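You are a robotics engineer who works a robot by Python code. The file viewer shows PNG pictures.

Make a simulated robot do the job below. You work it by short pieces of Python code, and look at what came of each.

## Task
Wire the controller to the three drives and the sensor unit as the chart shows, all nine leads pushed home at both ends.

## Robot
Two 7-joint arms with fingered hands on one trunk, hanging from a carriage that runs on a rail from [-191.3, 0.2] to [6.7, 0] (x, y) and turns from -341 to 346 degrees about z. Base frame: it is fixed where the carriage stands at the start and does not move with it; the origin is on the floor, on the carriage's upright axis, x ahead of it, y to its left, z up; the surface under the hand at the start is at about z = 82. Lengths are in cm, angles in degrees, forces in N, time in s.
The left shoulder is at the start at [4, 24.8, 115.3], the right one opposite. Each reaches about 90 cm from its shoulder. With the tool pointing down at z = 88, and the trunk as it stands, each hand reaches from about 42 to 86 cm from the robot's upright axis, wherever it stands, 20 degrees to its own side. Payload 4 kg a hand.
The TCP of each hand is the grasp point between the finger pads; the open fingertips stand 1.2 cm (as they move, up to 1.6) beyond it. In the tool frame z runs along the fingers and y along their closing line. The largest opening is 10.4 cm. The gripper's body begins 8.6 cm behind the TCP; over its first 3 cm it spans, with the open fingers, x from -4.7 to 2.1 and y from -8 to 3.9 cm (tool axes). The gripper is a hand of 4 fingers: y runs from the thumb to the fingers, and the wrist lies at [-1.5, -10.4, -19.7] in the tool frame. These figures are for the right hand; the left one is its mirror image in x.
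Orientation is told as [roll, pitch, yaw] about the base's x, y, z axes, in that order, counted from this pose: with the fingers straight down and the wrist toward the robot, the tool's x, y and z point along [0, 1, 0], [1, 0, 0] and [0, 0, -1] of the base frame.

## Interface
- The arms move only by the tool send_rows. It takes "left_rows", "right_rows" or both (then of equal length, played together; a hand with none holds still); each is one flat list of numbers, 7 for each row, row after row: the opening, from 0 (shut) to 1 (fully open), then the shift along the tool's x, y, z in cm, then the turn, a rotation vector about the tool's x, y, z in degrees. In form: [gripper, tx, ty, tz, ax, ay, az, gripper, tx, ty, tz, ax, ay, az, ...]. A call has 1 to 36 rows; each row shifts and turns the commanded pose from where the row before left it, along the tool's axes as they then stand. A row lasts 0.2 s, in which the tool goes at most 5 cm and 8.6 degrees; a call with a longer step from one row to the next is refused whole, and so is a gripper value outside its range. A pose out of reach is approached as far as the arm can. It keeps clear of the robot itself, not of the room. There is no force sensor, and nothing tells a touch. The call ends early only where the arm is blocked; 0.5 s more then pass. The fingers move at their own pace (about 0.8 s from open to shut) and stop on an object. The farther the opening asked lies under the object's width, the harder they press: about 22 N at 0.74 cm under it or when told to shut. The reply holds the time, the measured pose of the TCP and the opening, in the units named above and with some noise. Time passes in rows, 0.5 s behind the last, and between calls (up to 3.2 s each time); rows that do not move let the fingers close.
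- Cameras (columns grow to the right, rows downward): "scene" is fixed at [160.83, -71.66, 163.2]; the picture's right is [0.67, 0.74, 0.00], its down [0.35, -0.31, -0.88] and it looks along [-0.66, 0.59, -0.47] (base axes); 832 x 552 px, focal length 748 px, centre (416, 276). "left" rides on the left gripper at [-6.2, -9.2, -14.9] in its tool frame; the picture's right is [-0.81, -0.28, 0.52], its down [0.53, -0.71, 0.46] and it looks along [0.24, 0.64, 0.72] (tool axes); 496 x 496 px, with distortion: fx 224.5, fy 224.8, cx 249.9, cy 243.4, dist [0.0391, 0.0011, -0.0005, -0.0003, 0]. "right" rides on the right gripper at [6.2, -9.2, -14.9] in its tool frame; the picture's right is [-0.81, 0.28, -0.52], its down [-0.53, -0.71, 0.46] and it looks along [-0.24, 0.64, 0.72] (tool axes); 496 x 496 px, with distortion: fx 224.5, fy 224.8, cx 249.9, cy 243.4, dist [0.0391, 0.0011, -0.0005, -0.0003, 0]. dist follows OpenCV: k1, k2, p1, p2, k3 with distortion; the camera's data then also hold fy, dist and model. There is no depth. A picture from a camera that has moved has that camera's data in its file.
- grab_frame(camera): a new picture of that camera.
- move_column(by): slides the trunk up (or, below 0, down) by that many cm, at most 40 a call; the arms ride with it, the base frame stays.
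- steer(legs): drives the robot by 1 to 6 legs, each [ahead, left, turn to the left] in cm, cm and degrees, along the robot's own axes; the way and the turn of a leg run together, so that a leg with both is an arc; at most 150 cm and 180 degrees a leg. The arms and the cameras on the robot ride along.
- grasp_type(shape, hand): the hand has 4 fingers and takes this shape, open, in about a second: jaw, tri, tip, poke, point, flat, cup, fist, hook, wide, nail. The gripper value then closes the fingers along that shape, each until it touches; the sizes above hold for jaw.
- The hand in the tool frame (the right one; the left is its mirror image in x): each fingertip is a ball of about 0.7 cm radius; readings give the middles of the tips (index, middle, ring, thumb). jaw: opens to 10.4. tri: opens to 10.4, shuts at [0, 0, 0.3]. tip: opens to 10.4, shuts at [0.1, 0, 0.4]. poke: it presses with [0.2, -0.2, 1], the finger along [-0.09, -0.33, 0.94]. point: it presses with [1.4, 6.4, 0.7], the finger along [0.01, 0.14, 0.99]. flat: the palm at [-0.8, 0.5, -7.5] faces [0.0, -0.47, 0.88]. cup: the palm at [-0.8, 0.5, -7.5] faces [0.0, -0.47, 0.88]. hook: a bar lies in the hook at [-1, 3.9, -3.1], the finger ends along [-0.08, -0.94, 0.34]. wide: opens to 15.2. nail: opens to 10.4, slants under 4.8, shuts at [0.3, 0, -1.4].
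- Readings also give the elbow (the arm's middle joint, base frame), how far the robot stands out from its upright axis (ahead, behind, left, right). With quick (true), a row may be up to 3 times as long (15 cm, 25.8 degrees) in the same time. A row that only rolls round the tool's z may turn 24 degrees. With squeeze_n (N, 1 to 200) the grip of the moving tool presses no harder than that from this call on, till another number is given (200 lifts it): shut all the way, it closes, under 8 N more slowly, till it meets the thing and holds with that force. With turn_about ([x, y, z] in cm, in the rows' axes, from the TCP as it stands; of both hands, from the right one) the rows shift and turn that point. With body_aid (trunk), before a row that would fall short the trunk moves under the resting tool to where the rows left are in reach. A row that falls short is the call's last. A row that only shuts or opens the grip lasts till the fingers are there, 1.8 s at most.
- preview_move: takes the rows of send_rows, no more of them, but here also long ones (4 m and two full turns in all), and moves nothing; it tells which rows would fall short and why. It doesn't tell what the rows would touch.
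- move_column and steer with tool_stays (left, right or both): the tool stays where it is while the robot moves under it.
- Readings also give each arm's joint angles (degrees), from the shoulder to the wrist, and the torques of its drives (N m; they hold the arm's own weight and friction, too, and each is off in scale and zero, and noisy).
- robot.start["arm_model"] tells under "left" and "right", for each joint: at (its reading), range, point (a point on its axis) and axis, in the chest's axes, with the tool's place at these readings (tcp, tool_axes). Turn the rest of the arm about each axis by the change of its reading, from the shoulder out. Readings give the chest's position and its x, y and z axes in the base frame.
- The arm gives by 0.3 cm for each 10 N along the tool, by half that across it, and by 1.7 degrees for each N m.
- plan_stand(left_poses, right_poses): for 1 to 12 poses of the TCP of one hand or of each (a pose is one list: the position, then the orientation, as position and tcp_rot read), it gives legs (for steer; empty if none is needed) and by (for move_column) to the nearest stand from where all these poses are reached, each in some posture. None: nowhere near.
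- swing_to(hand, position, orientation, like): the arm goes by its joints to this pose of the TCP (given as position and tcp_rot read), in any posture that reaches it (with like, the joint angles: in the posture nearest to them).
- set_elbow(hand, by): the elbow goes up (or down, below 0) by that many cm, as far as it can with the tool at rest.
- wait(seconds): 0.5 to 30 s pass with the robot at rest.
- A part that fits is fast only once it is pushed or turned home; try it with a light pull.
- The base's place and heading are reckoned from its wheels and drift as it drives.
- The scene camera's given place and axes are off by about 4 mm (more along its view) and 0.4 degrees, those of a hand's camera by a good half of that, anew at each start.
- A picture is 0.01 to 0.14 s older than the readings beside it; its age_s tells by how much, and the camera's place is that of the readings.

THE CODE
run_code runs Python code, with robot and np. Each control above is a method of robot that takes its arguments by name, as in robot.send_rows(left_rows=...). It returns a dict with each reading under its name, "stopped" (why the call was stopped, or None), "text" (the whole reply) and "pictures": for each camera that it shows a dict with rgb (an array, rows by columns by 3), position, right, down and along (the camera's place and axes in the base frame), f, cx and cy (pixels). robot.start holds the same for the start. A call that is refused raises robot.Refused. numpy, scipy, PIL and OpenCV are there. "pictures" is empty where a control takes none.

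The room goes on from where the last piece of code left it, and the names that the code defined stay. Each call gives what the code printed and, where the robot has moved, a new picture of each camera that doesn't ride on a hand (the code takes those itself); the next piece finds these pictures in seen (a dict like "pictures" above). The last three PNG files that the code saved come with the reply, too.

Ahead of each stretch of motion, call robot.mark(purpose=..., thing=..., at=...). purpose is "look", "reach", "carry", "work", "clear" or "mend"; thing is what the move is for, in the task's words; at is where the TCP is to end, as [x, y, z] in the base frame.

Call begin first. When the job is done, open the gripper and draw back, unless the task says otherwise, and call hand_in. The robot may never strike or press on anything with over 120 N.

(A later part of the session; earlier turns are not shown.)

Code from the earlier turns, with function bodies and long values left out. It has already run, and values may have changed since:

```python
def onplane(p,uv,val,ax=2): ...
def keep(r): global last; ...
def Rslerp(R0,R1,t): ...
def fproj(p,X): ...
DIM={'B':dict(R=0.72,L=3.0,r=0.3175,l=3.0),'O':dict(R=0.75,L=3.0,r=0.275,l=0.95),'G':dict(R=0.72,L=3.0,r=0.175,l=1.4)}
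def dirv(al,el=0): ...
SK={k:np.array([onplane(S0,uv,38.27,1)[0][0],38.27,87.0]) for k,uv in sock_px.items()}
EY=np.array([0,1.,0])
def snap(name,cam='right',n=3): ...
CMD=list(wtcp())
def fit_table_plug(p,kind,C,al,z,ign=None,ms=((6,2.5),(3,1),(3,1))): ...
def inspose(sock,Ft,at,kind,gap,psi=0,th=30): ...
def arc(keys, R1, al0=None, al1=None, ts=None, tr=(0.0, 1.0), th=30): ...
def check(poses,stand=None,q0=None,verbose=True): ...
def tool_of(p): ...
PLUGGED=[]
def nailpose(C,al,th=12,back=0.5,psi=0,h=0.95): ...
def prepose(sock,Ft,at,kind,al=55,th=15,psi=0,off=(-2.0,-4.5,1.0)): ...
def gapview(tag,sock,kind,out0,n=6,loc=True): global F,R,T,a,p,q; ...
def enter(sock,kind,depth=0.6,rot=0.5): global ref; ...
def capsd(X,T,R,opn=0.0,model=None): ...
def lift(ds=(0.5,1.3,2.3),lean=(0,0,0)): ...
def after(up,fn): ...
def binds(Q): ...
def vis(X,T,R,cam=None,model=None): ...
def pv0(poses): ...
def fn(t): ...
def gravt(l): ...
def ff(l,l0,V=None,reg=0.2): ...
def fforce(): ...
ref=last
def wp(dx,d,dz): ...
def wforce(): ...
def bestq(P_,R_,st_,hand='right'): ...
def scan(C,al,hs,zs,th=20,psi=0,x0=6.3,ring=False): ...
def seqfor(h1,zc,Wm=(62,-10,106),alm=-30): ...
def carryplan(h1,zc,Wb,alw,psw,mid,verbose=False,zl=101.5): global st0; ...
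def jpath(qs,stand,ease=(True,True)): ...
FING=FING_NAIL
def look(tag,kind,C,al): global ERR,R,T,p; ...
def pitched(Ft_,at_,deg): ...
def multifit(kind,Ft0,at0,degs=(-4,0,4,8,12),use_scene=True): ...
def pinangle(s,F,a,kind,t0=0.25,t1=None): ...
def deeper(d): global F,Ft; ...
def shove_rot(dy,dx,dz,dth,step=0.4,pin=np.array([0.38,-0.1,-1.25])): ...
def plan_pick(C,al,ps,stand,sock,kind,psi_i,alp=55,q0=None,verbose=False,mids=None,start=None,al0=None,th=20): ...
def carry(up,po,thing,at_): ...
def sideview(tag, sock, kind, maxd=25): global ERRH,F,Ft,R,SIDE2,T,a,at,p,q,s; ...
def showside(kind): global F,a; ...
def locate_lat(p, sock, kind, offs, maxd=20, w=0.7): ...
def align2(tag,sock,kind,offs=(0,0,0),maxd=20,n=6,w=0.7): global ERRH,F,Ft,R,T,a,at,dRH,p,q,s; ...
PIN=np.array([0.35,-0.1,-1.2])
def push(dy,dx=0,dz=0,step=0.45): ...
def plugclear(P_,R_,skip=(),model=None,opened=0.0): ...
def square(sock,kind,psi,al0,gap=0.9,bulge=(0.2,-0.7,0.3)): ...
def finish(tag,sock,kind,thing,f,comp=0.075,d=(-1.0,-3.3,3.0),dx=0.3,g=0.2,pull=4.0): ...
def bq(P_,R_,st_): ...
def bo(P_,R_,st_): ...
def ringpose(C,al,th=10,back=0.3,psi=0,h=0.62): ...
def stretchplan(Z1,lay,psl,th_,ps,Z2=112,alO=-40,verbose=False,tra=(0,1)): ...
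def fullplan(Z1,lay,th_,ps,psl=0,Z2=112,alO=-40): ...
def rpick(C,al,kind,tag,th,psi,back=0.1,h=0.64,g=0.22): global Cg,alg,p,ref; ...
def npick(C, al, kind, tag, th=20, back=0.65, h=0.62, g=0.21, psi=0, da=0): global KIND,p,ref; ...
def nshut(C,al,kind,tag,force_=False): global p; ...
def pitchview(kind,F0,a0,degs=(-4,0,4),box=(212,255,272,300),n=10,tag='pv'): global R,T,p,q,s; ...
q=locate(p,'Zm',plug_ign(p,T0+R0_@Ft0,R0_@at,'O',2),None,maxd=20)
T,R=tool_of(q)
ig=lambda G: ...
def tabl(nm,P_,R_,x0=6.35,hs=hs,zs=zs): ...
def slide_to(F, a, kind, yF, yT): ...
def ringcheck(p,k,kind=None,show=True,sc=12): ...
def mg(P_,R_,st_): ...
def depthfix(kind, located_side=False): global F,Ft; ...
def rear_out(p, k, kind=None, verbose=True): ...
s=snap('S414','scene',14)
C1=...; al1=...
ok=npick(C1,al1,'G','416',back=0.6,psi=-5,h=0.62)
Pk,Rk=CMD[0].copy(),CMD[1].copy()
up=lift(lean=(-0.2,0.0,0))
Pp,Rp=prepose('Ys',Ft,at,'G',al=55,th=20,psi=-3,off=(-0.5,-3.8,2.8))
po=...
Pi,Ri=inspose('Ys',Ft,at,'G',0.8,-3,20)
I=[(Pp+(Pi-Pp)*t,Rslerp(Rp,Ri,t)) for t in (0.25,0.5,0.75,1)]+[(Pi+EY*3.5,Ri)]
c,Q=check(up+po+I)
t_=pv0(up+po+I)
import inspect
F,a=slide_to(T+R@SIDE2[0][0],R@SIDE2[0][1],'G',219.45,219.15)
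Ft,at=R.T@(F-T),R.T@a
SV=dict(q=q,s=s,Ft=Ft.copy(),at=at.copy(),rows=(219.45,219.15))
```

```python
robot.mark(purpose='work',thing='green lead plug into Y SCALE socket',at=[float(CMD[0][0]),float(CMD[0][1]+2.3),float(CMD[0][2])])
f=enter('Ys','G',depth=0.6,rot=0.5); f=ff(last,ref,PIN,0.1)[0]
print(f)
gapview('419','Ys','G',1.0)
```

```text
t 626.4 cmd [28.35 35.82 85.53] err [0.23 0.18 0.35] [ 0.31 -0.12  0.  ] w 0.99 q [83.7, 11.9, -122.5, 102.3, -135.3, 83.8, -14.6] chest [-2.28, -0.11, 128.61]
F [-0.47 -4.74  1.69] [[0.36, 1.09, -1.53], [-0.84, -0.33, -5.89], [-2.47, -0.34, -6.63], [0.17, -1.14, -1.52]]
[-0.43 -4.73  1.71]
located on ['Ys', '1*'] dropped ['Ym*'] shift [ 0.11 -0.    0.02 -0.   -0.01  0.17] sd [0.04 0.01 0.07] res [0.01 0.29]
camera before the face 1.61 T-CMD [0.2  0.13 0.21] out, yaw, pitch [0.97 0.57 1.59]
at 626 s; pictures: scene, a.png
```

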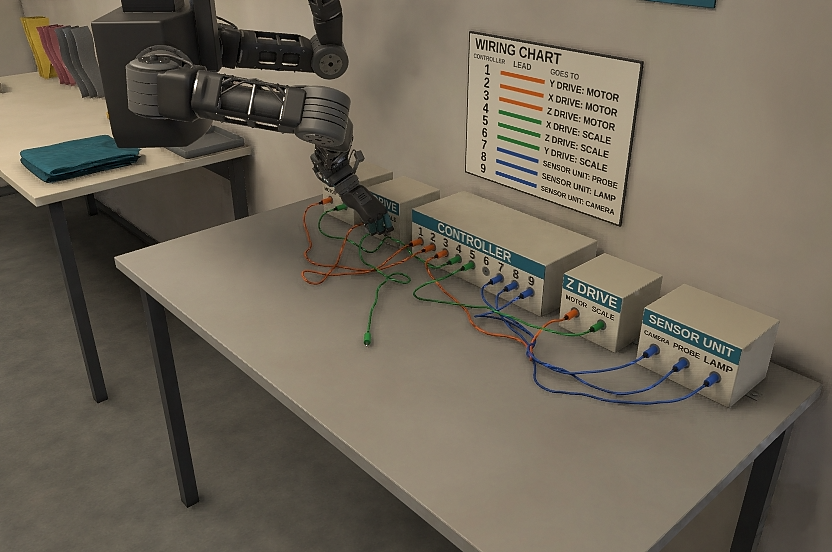

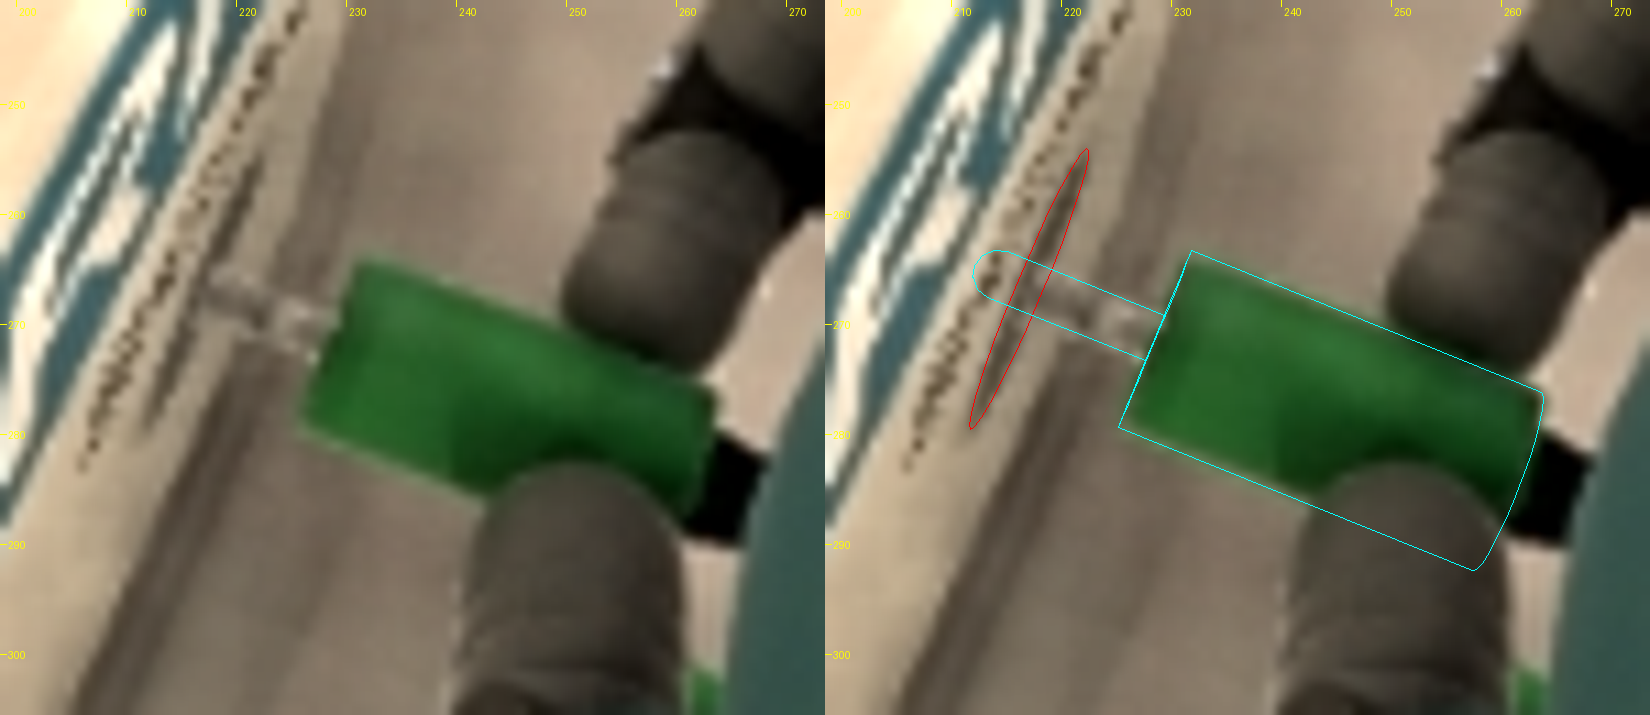

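```python
f=push(1.6,dx=-0.2,dz=0.05)
print(f)
gapview('420','Ys','G',0.3)
```

```text
t 627.5 cmd [28.15 37.42 85.58] err [ 0.29 -0.43  0.17] [ 0.21  0.08 -0.49] w 0.98 q [83.5, 10.5, -121.8, 99.5, -134.3, 83.3, -15.9] chest [-2.16, -0.13, 128.61]
   F [  1.2 -12.3   1.5] tips [0.36, 1.09, -1.53] [0.12, -1.11, -1.53]
[  1.19 -12.27   1.49]
camera before the face 0.26 T-CMD [ 0.28 -0.23  0.16] out, yaw, pitch [-0.19 -0.67  2.31]
at 628 s; pictures: scene, a.png
```

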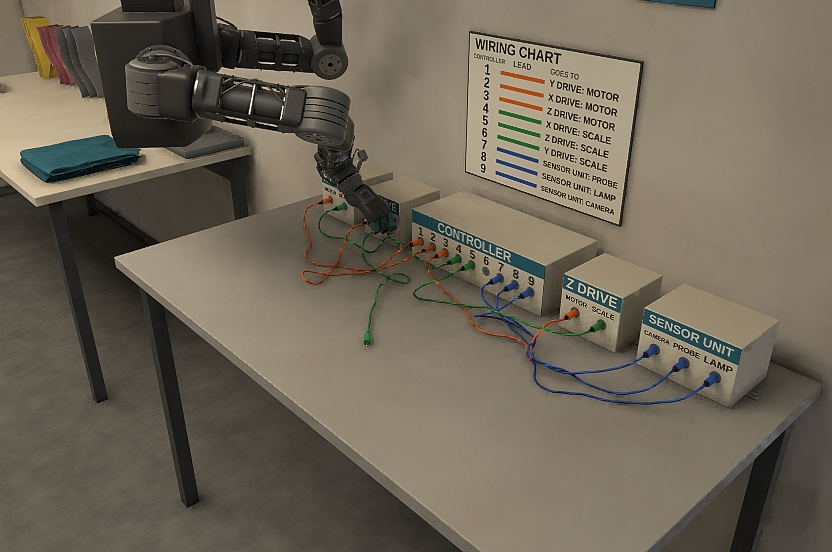

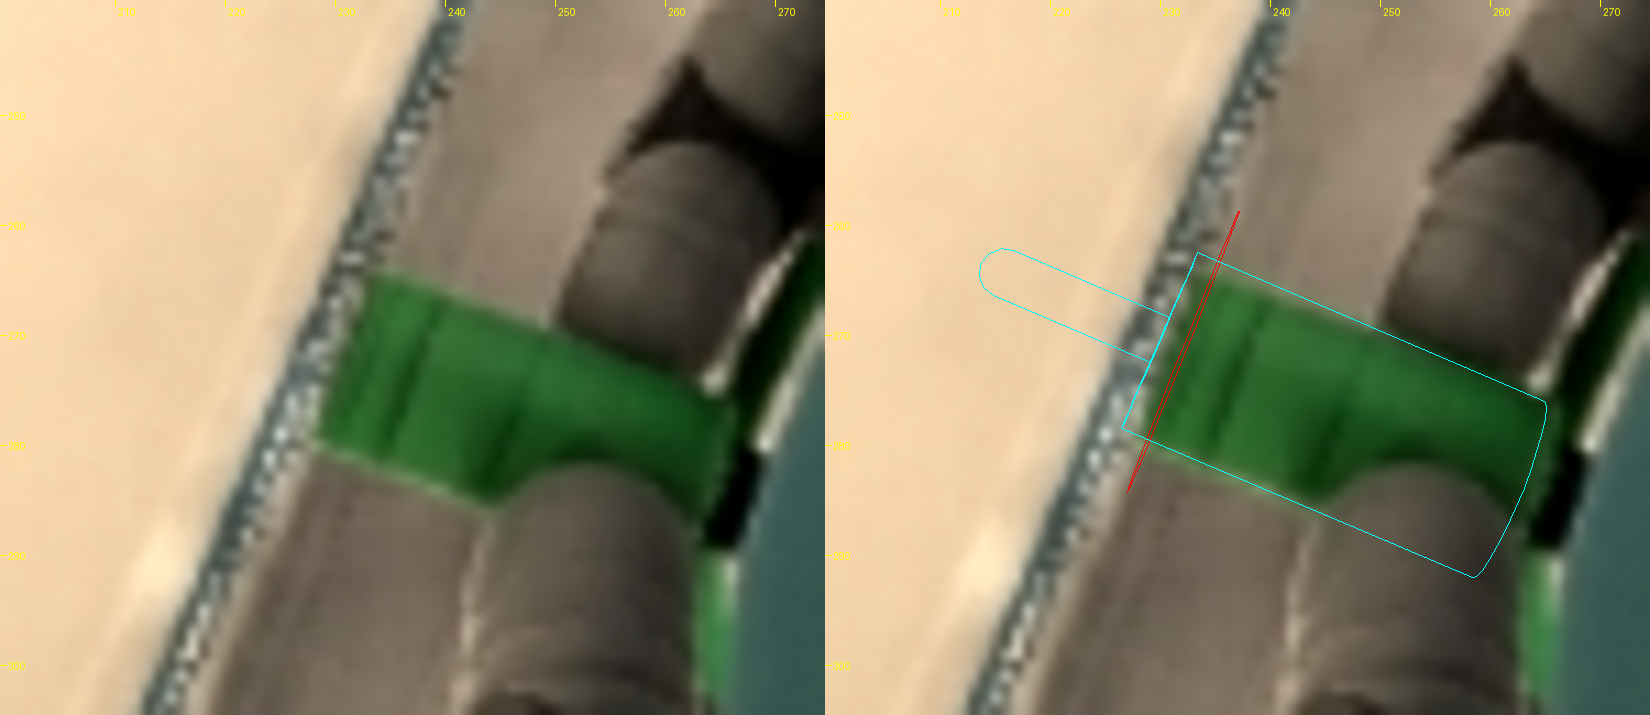

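```python
f=push(0.4,dx=-0.05,dz=0.0)
print(f)
gapview('421','Ys','G',0.0)
```

```text
t 628.1 cmd [28.1  37.82 85.58] err [ 0.28 -0.71  0.06] [ 0.01 -0.02 -0.48] w 1.01 q [83.4, 10.1, -121.7, 98.9, -134.1, 83.3, -16.1] chest [-2.16, -0.32, 128.68]
   F [  2.2 -18.2   2.8] tips [0.36, 1.09, -1.53] [0.12, -1.11, -1.56]
[  2.2  -18.17   2.81]
camera before the face 0.20 T-CMD [ 0.31 -0.62  0.01] out, yaw, pitch [-0.01 -3.61  0.54]
at 628 s; pictures: scene, a.png
```

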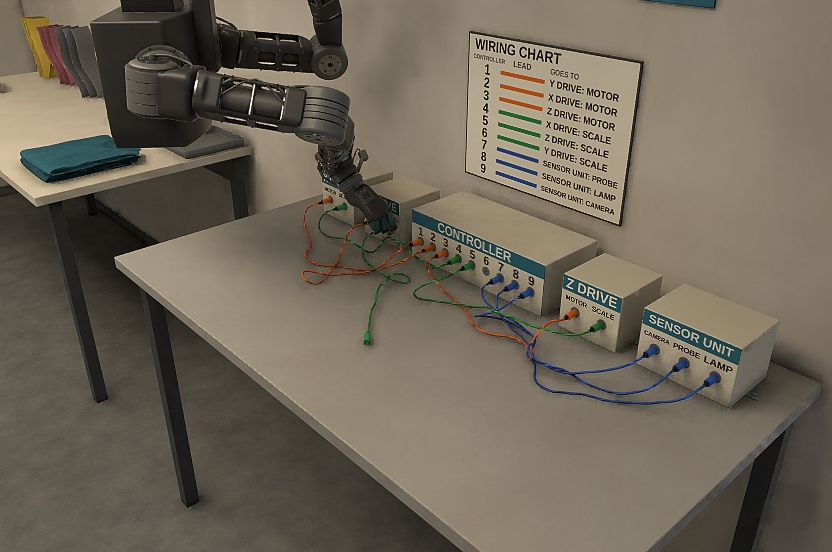

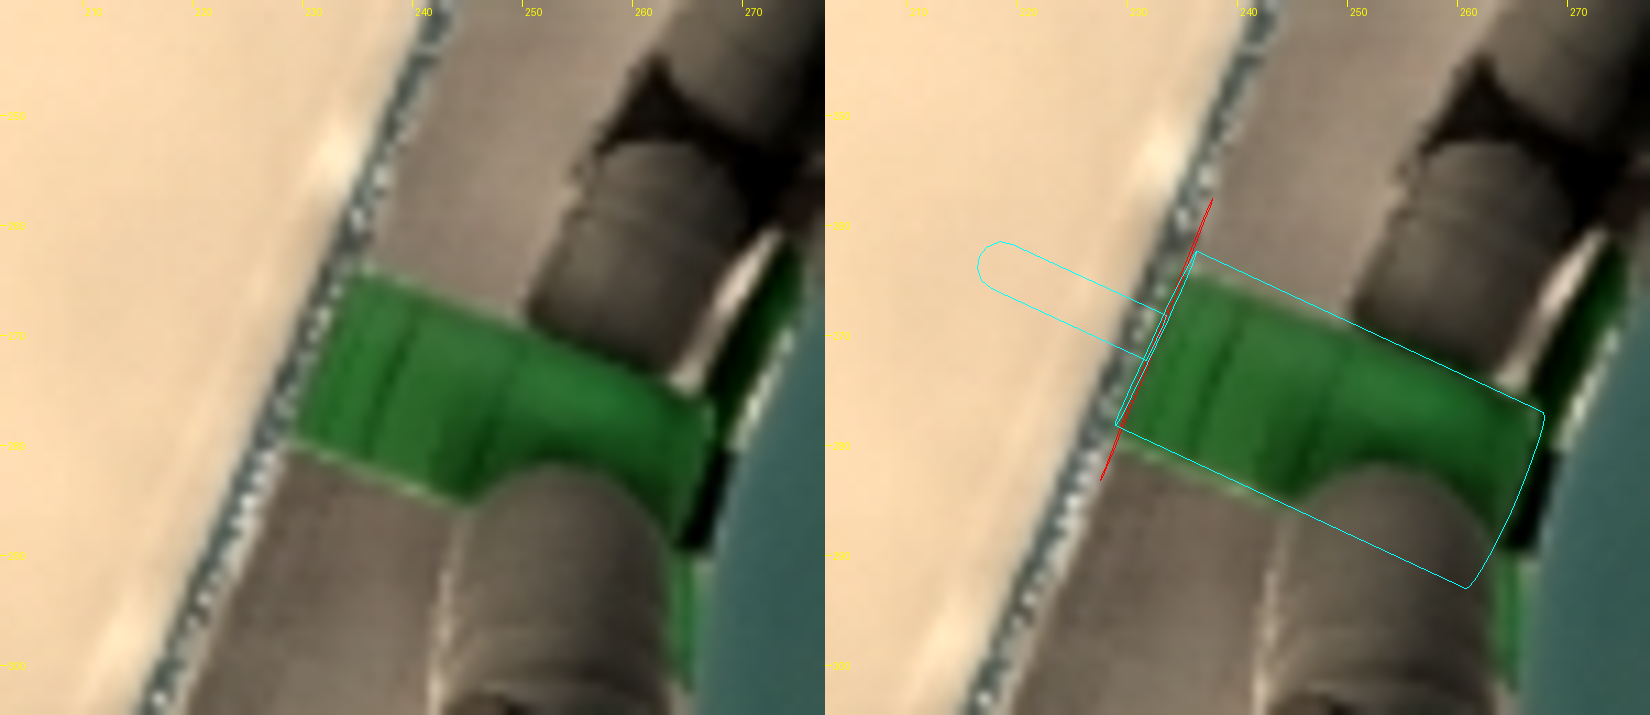

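```python
r=finish('422','Ys','G','green lead plug in Y SCALE socket',f,comp=0.066,d=(0.3,-3.1,3.3),dx=0.25)
print(PLUGGED)
```

```text
t 629.0 cmd [28.35 36.36 85.58] err [0.13 0.44 0.31] [ 0.41  0.08 -0.2 ] w 0.95 q [83.6, 11.2, -122.1, 100.9, -135.0, 83.4, -15.3] chest [-2.29, 0.01, 128.58]
   F [ 0.1  5.6 -3.6] tips [0.35, 1.14, -1.54] [0.29, -1.16, -1.5]
t 630.7 cmd [28.65 33.26 88.88] err [0.12 0.12 0.37] [ 0.31  0.08 -0.2 ] w 2.09 q [87.6, 16.4, -121.6, 111.5, -134.2, 87.2, -13.1] chest [-2.12, 0.16, 128.59]
located on ['Ym*', '1*', '2*'] dropped [] shift [-0.03  0.05  0.06  0.   -0.01  0.07] sd [0.02 0.02 0.05] res [0.05 0.23 0.28]
camera before the face 4.09 T-CMD [0.02 0.21 0.44] out, yaw, pitch [-0.04 -1.49  1.03]
['7', '4', 'Xs', '8', 'Xm', 'lamp', 'probe', 'cam', '9', '3', 'Zm', '5', 'Zs', '2', '1', 'Ym', 'Ys']
['7', '4', 'Xs', '8', 'Xm', 'lamp', 'probe', 'cam', '9', '3', 'Zm', '5', 'Zs', '2', '1', 'Ym', 'Ys']
at 631 s; pictures: scene, a.png
```

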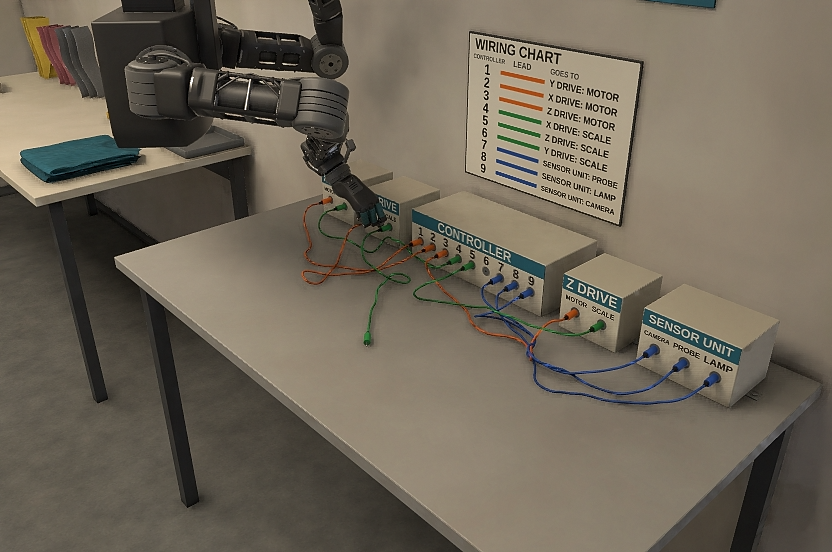

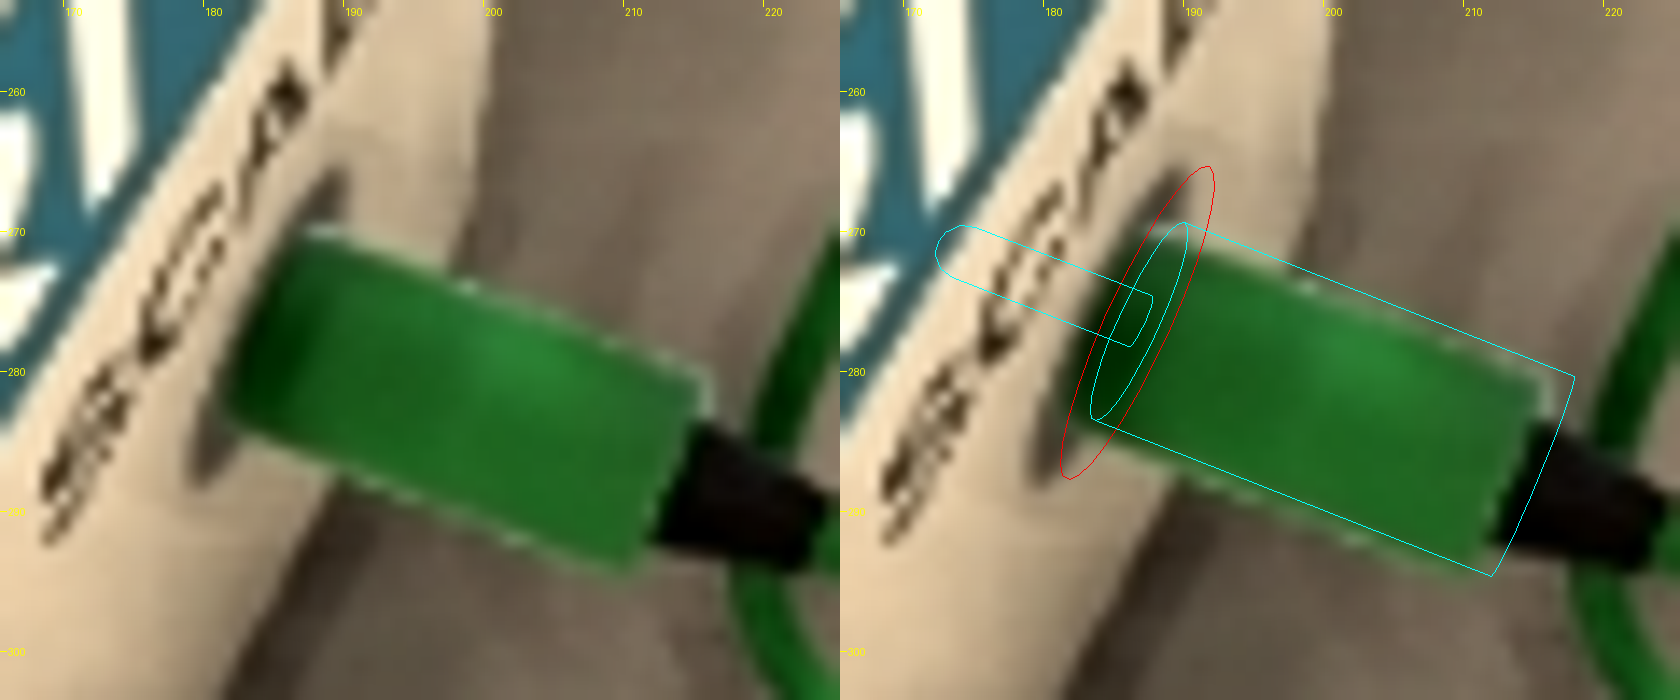

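```python
p=robot.grab_frame(camera='right')['pictures']['right']
s=robot.grab_frame(camera='scene')['pictures']['scene']
try:
    print(rear_out(p,'Ys'))
except Exception as e: print('err',e)
from PIL import Image
im=Image.fromarray(s['rgb']).crop((290,200,500,365)).resize((210*7,165*7),Image.LANCZOS); im.save('b.png')
Image.fromarray(p['rgb']).resize((992,992),Image.LANCZOS).save('c.png')
```

```text
err 'R'
at 631 s; pictures: b.png, c.png
```

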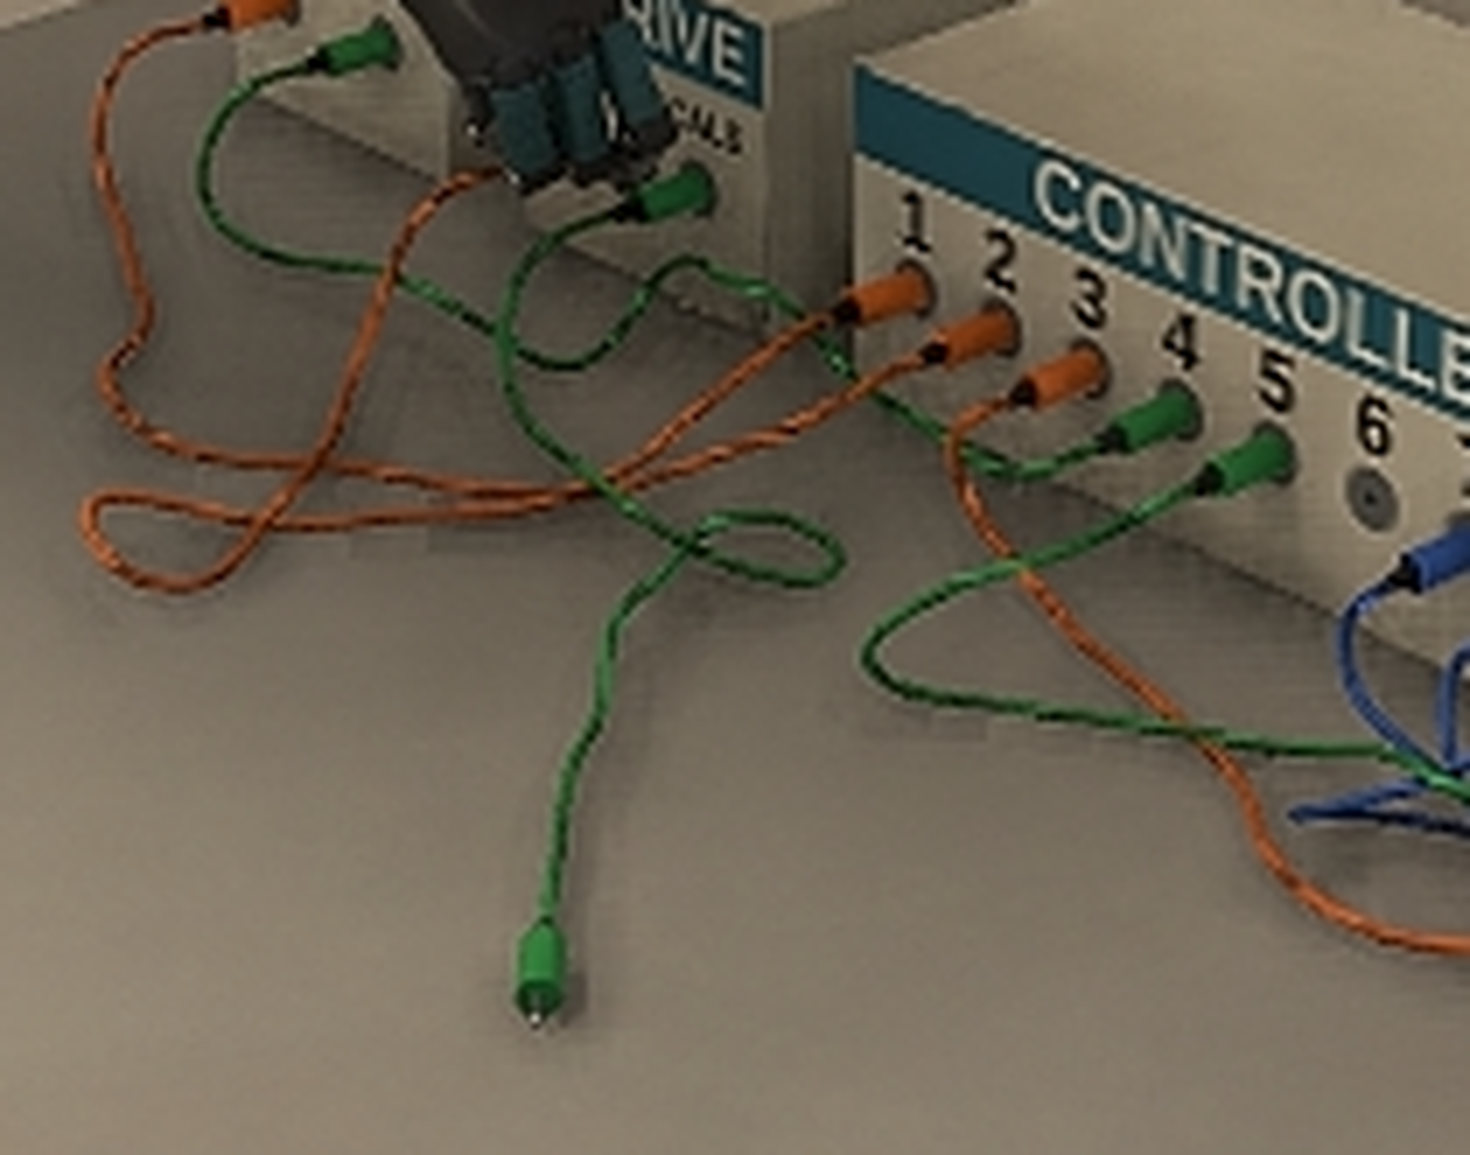

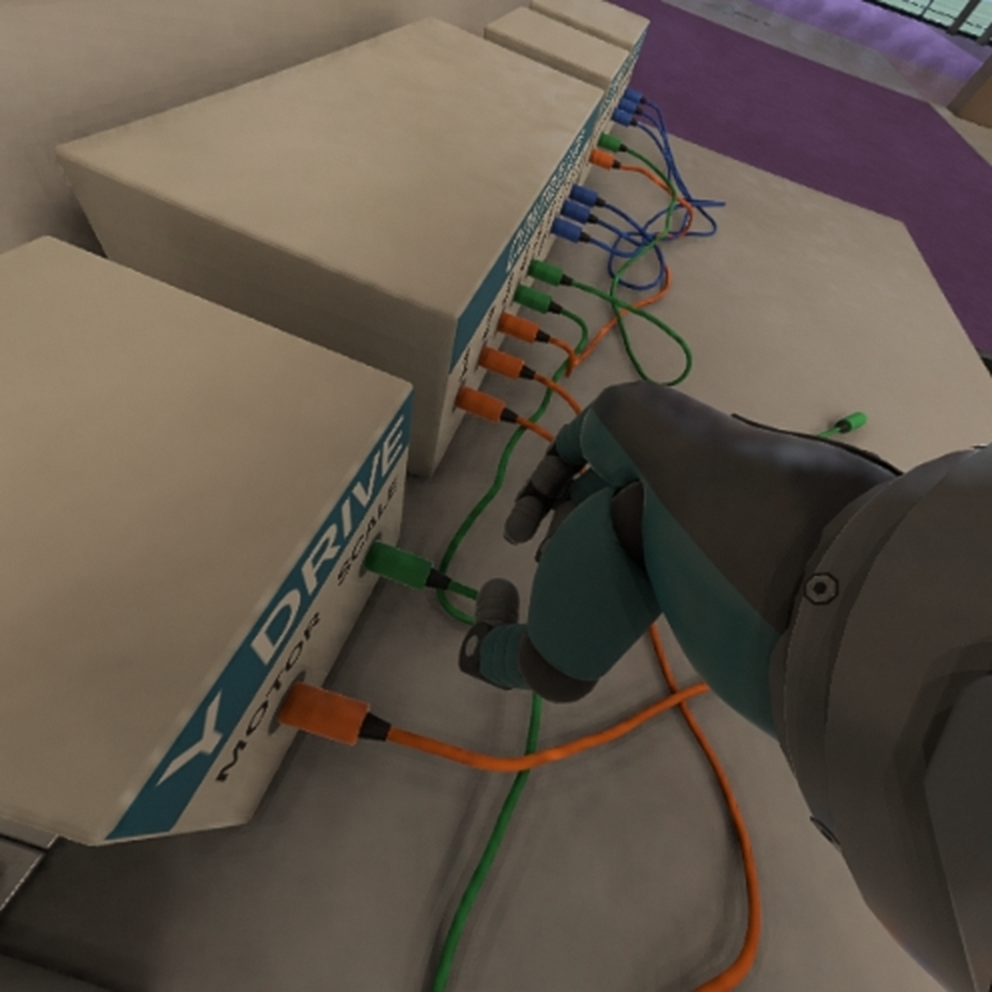

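```python
import types
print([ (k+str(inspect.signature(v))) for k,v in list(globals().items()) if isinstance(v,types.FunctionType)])
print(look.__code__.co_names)
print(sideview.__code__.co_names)
print(SV['s'].keys())
```

```text
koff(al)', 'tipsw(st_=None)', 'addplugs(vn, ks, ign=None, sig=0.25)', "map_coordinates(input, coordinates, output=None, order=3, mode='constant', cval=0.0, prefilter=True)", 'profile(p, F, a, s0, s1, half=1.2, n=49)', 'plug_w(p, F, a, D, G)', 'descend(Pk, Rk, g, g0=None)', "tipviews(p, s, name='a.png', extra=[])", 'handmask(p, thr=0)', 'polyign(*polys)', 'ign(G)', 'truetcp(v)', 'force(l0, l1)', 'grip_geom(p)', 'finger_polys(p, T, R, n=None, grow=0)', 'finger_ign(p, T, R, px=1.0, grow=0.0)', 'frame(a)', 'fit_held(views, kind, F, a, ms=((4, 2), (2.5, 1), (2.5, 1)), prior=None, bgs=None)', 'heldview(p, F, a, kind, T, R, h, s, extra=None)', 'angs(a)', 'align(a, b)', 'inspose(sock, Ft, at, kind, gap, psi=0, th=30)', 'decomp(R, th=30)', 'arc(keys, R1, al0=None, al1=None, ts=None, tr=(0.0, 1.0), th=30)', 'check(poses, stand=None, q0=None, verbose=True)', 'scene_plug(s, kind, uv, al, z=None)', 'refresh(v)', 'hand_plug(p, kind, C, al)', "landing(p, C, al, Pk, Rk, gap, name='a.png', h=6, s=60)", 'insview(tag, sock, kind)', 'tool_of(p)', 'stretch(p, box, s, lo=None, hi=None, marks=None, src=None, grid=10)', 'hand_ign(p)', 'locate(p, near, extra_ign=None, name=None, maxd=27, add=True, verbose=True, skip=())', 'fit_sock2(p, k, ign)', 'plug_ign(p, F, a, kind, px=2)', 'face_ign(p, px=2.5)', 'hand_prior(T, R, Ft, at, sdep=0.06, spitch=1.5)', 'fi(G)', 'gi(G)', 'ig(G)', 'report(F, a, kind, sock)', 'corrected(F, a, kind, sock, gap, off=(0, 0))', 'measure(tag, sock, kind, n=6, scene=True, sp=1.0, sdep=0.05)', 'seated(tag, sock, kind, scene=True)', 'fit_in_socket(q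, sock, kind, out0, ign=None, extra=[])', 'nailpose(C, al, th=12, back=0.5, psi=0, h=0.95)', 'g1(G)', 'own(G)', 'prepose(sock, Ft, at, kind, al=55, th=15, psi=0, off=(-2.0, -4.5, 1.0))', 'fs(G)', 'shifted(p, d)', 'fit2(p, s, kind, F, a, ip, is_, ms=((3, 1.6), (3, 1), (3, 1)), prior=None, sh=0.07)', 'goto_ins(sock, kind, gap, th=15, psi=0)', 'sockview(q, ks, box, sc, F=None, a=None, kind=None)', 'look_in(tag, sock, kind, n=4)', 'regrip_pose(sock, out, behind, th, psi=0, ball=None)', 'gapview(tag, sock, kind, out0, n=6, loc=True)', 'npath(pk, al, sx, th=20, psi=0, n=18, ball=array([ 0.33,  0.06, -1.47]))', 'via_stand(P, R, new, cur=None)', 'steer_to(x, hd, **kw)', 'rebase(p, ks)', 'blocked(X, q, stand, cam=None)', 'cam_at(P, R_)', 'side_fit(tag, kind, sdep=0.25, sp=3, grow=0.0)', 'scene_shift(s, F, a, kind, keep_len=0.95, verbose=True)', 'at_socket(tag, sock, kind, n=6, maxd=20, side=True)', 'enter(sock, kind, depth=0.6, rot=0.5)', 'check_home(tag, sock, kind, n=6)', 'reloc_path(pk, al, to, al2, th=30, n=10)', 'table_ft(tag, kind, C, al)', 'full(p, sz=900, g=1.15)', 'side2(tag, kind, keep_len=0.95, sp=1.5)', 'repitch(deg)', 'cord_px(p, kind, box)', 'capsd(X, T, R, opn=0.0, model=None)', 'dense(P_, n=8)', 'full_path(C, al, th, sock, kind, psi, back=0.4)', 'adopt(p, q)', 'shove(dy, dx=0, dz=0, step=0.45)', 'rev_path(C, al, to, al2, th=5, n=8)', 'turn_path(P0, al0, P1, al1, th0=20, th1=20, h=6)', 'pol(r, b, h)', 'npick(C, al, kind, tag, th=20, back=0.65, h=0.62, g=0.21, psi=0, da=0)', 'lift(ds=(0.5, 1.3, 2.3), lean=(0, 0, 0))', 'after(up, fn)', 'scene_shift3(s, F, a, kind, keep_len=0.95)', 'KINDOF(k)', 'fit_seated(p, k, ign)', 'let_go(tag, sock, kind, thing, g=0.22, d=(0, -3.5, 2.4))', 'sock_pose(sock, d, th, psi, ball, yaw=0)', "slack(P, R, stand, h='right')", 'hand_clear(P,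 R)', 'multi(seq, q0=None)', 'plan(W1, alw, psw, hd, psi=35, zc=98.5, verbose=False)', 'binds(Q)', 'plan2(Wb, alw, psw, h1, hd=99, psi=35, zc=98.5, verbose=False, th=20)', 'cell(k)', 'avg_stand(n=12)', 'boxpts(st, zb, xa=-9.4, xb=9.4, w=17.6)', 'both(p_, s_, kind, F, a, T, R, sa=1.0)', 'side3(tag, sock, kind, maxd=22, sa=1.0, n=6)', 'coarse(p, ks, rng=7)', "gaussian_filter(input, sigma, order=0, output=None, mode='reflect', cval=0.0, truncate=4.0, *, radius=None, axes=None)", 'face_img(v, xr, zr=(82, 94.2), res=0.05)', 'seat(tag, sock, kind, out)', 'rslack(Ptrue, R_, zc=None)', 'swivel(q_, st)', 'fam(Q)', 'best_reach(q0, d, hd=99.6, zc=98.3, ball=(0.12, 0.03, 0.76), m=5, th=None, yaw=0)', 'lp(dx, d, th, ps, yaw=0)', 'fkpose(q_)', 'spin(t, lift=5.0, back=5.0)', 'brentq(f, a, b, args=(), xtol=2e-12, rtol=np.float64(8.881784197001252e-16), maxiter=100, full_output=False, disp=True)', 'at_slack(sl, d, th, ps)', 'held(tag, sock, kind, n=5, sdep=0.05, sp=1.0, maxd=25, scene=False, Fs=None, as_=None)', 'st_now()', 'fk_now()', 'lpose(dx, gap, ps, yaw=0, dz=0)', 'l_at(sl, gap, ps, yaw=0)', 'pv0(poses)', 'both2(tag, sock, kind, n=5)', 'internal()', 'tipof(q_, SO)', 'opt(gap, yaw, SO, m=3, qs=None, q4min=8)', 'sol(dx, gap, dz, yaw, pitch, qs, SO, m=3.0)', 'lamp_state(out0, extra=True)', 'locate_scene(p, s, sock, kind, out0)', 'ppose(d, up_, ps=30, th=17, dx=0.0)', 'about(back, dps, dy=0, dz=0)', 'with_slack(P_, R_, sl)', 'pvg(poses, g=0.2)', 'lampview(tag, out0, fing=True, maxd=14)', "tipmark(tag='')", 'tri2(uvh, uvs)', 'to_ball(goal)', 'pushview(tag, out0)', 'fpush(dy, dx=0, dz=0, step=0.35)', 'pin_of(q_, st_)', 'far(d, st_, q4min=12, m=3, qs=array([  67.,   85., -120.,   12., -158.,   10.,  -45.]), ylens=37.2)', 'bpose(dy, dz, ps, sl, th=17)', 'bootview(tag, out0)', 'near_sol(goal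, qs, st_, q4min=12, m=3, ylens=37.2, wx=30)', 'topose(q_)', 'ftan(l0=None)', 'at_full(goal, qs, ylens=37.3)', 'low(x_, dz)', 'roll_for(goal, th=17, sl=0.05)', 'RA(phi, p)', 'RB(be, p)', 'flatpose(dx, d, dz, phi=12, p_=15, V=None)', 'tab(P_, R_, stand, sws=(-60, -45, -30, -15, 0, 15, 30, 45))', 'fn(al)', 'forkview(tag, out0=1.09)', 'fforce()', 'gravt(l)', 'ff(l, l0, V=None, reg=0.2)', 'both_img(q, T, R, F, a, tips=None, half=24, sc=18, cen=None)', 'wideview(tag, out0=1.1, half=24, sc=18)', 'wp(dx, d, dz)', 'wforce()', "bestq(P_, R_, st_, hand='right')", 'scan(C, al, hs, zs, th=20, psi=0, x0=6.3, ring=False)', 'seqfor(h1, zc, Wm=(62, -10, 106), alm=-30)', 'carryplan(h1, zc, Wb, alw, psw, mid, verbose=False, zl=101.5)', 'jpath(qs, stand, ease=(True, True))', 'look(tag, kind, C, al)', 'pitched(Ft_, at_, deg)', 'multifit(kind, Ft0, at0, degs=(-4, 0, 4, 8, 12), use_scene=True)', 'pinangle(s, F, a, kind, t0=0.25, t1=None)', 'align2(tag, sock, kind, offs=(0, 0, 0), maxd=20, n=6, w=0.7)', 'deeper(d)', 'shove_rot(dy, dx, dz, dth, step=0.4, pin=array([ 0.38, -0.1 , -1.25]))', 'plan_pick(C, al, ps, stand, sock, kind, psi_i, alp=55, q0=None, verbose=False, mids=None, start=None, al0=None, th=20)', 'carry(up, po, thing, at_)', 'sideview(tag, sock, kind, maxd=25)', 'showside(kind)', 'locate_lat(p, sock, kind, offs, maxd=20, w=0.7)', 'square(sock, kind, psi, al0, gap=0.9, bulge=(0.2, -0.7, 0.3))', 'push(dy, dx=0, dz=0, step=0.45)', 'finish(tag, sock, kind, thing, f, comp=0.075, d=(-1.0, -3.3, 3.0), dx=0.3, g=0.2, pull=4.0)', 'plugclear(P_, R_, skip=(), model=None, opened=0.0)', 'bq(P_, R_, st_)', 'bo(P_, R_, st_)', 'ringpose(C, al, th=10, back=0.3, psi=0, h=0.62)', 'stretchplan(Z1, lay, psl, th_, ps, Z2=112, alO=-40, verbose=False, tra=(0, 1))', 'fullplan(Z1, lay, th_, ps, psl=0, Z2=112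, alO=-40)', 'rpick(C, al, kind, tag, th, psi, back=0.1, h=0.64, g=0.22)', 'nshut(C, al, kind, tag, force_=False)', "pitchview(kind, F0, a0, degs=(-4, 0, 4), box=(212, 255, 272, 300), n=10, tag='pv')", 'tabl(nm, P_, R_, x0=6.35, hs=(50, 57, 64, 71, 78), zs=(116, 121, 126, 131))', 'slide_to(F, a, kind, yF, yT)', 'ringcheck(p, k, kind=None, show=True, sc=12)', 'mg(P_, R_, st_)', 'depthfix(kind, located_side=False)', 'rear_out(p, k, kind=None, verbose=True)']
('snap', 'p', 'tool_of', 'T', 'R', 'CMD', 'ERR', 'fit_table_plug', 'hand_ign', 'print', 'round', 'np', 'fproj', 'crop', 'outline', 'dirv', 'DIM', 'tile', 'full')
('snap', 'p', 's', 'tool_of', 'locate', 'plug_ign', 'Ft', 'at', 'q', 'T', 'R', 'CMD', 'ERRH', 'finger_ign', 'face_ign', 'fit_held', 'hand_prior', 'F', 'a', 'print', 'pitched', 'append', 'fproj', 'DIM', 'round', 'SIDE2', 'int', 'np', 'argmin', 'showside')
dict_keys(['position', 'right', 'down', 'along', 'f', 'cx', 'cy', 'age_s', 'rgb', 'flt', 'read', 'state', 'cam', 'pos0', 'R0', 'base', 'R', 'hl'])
at 631 s; pictures: none, as the robot has not moved
```

```python
p=snap('R423',n=6); s=snap('S423','scene',14)
print(rear_out(p,'Ys'))
C0=onplane(s,(367.2,337.5),82.39); print(C0)
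for al in (-45,-55,-65):
    r=fit_table_plug(s,'G',C0,al,82.39); print(r)
C0h=onplane(p,(425,211.5),82.39); print(C0h)
for al in (-45,-55):
    r=fit_table_plug(p,'G',C0h,al,82.39); print(r)
```

```text
Ys G rear out 0.091 (linear 0.078) view -4 deg px/cm 11
[np.float64(0.0905755988764243), np.float64(0.07771206273593378)]
[[59.98  6.21 82.39]]
Traceback (most recent call last):
  File "code445", line 5, in <module>
    r=fit_table_plug(s,'G',C0,al,82.39); print(r)
  File "code32", line 28, in fit_table_plug
    D=DIM[kind]; x=np.array([C[0],C[1],al],float)
                                  ~^^^
IndexError: index 1 is out of bounds for axis 0 with size 1
at 631 s; pictures: none, as the robot has not moved
```

```python
C0=onplane(s,(367.2,337.5),82.39)[0]; print(C0)
for al in (-45,-55,-65):
    r=fit_table_plug(s,'G',C0,al,82.39); print(r)
C0h=onplane(p,(425,211.5),82.39)[0]; print(C0h)
for al in (-45,-55):
    r=fit_table_plug(p,'G',C0h,al,82.39); print(r)
```

```text
[59.98  6.21 82.39]
(array([60.18,  5.99, 82.39]), np.float64(-41.483738600243406), np.float64(5.076387939989453))
(array([60.18,  5.99, 82.39]), np.float64(-41.48349257257812), np.float64(5.076425287762347))
(array([60.18,  5.99, 82.39]), np.float64(-41.48344793314169), np.float64(5.076404540312612))
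[60.15  5.92 82.39]
(array([60.27,  5.99, 82.39]), np.float64(-41.89472698082615), np.float64(4.8416982598334695))
(array([60.27,  5.99, 82.39]), np.float64(-41.892874559801996), np.float64(4.841667278491831))
at 631 s; pictures: none, as the robot has not moved
```

```python
C=np.array([60.22,5.99,82.39]); al=-41.7
Ft0=np.array([2.1,-0.03,-0.28]); at0=np.array([0.945,0.0,0.327])
for ps in (-14,-12,-10,-8,-6,-4,-2,0,2,4):
    P_,R_=inspose('6',Ft0,at0,'G',-1.4,ps,20)
    print(ps,[np.round(plugclear(P_,R_,opened=o),2) if not isinstance(plugclear(P_,R_,opened=o),(tuple,list,dict)) else plugclear(P_,R_,opened=o) for o in (0,0.3,0.5)])
print({k:np.round(SK[k],2) for k in ('5','6','7')})
```

```text
-14 [(-0.42, '7', 1), (-0.68, '7', 1), (-0.8, '7', 1)]
-12 [(-0.32, '7', 1), (-0.57, '7', 1), (-0.74, '7', 1)]
-10 [(-0.22, '7', 1), (-0.47, '7', 1), (-0.65, '7', 1)]
-8 [(-0.12, '7', 1), (-0.38, '7', 1), (-0.55, '7', 1)]
-6 [(-0.03, '7', 1), (-0.29, '7', 1), (-0.45, '7', 1)]
-4 [(-0.11, '5', 3), (-0.26, '5', 3), (-0.38, '7', 1)]
-2 [(-0.23, '5', 3), (-0.39, '5', 3), (-0.47, '5', 3)]
0 [(-0.34, '5', 3), (-0.52, '5', 3), (-0.61, '5', 3)]
2 [(-0.44, '5', 3), (-0.65, '5', 3), (-0.75, '5', 3)]
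4 [(-0.54, '5', 3), (-0.77, '5', 3), (-0.89, '5', 3)]
{'5': array([57.27, 38.83, 86.73]), '6': array([61.56, 38.83, 86.73]), '7': array([65.85, 38.83, 86.73])}
at 631 s; pictures: none, as the robot has not moved
```

```python
print(DIM)
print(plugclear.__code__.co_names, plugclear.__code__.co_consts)
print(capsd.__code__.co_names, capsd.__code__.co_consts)
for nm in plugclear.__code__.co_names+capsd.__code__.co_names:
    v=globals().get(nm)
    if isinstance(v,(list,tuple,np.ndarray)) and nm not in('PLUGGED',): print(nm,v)
def grip_of(th,back,psi,h=0.62):
    Pk,Rk=nailpose(C,al,th,back=back,psi=psi,h=h)
    a=dirv(al); F=C+a*DIM['G']['L']/2 if isinstance(DIM['G'],dict) and 'L' in DIM['G'] else None
    return Pk,Rk,F,a
```

```text
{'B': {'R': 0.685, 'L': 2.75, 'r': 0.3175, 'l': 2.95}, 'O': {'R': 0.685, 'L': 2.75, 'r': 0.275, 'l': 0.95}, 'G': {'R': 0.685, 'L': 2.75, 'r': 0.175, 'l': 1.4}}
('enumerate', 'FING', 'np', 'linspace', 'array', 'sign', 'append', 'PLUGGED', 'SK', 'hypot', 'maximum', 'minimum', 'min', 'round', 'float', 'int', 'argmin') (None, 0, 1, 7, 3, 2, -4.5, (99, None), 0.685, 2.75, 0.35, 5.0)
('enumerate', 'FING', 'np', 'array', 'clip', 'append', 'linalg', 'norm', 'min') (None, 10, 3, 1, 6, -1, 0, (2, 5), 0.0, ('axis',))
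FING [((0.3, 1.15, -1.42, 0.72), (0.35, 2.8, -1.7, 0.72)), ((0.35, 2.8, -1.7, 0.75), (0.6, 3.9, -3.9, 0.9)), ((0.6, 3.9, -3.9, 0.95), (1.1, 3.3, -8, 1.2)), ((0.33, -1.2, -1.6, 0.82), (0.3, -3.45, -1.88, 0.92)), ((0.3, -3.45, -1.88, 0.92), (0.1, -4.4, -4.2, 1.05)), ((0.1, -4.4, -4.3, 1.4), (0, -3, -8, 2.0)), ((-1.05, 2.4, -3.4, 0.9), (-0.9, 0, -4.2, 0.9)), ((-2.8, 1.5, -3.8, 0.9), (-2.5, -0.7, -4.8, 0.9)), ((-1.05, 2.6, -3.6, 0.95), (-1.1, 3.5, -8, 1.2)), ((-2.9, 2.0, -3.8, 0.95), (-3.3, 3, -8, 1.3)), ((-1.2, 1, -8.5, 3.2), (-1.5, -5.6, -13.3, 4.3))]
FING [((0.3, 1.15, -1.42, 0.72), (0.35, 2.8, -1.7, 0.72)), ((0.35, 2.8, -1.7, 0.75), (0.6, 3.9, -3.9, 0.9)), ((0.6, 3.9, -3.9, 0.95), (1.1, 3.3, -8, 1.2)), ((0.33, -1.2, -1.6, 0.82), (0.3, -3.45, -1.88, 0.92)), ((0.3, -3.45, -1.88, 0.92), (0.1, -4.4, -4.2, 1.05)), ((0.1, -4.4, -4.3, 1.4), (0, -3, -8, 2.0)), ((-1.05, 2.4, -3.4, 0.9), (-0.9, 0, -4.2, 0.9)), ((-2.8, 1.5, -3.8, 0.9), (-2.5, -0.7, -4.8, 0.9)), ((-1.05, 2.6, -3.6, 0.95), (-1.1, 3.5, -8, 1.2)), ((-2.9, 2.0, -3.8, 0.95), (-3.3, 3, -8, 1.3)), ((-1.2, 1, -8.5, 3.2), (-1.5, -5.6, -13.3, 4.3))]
at 631 s; pictures: none, as the robot has not moved
```

```python
from PIL import Image, ImageDraw
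import glob
qc=SV['q']
def cr(v,box=(215,195,325,365),sc=7):
    im=Image.fromarray(np.clip((v['rgb'].astype(float)/255)**0.7*255,0,255).astype('uint8')).crop(box).resize(((box[2]-box[0])*sc,(box[3]-box[1])*sc),Image.LANCZOS)
    d=ImageDraw.Draw(im)
    T_,R_=tool_of(v)
    for (a_,b_) in FING[:6]:
        for e in (a_,b_):
            X=T_+R_@np.array(e[:3]); u=np.ravel(fproj(v,X[None]))
            dist=np.linalg.norm(X-np.array(v['position'])); rr=e[3]*224.5/dist*sc
            cx=(u[0]+0.5-box[0])*sc; cy=(u[1]+0.5-box[1])*sc
            d.ellipse([cx-rr,cy-rr,cx+rr,cy+rr],outline=(255,255,0))
    return im
A_=cr(qc);B_=cr(p)
im=Image.new('RGB',(A_.width*2,A_.height)); im.paste(A_,(0,0)); im.paste(B_,(A_.width,0)); im.save('a.png')
```

```text
at 631 s; pictures: a.png
```

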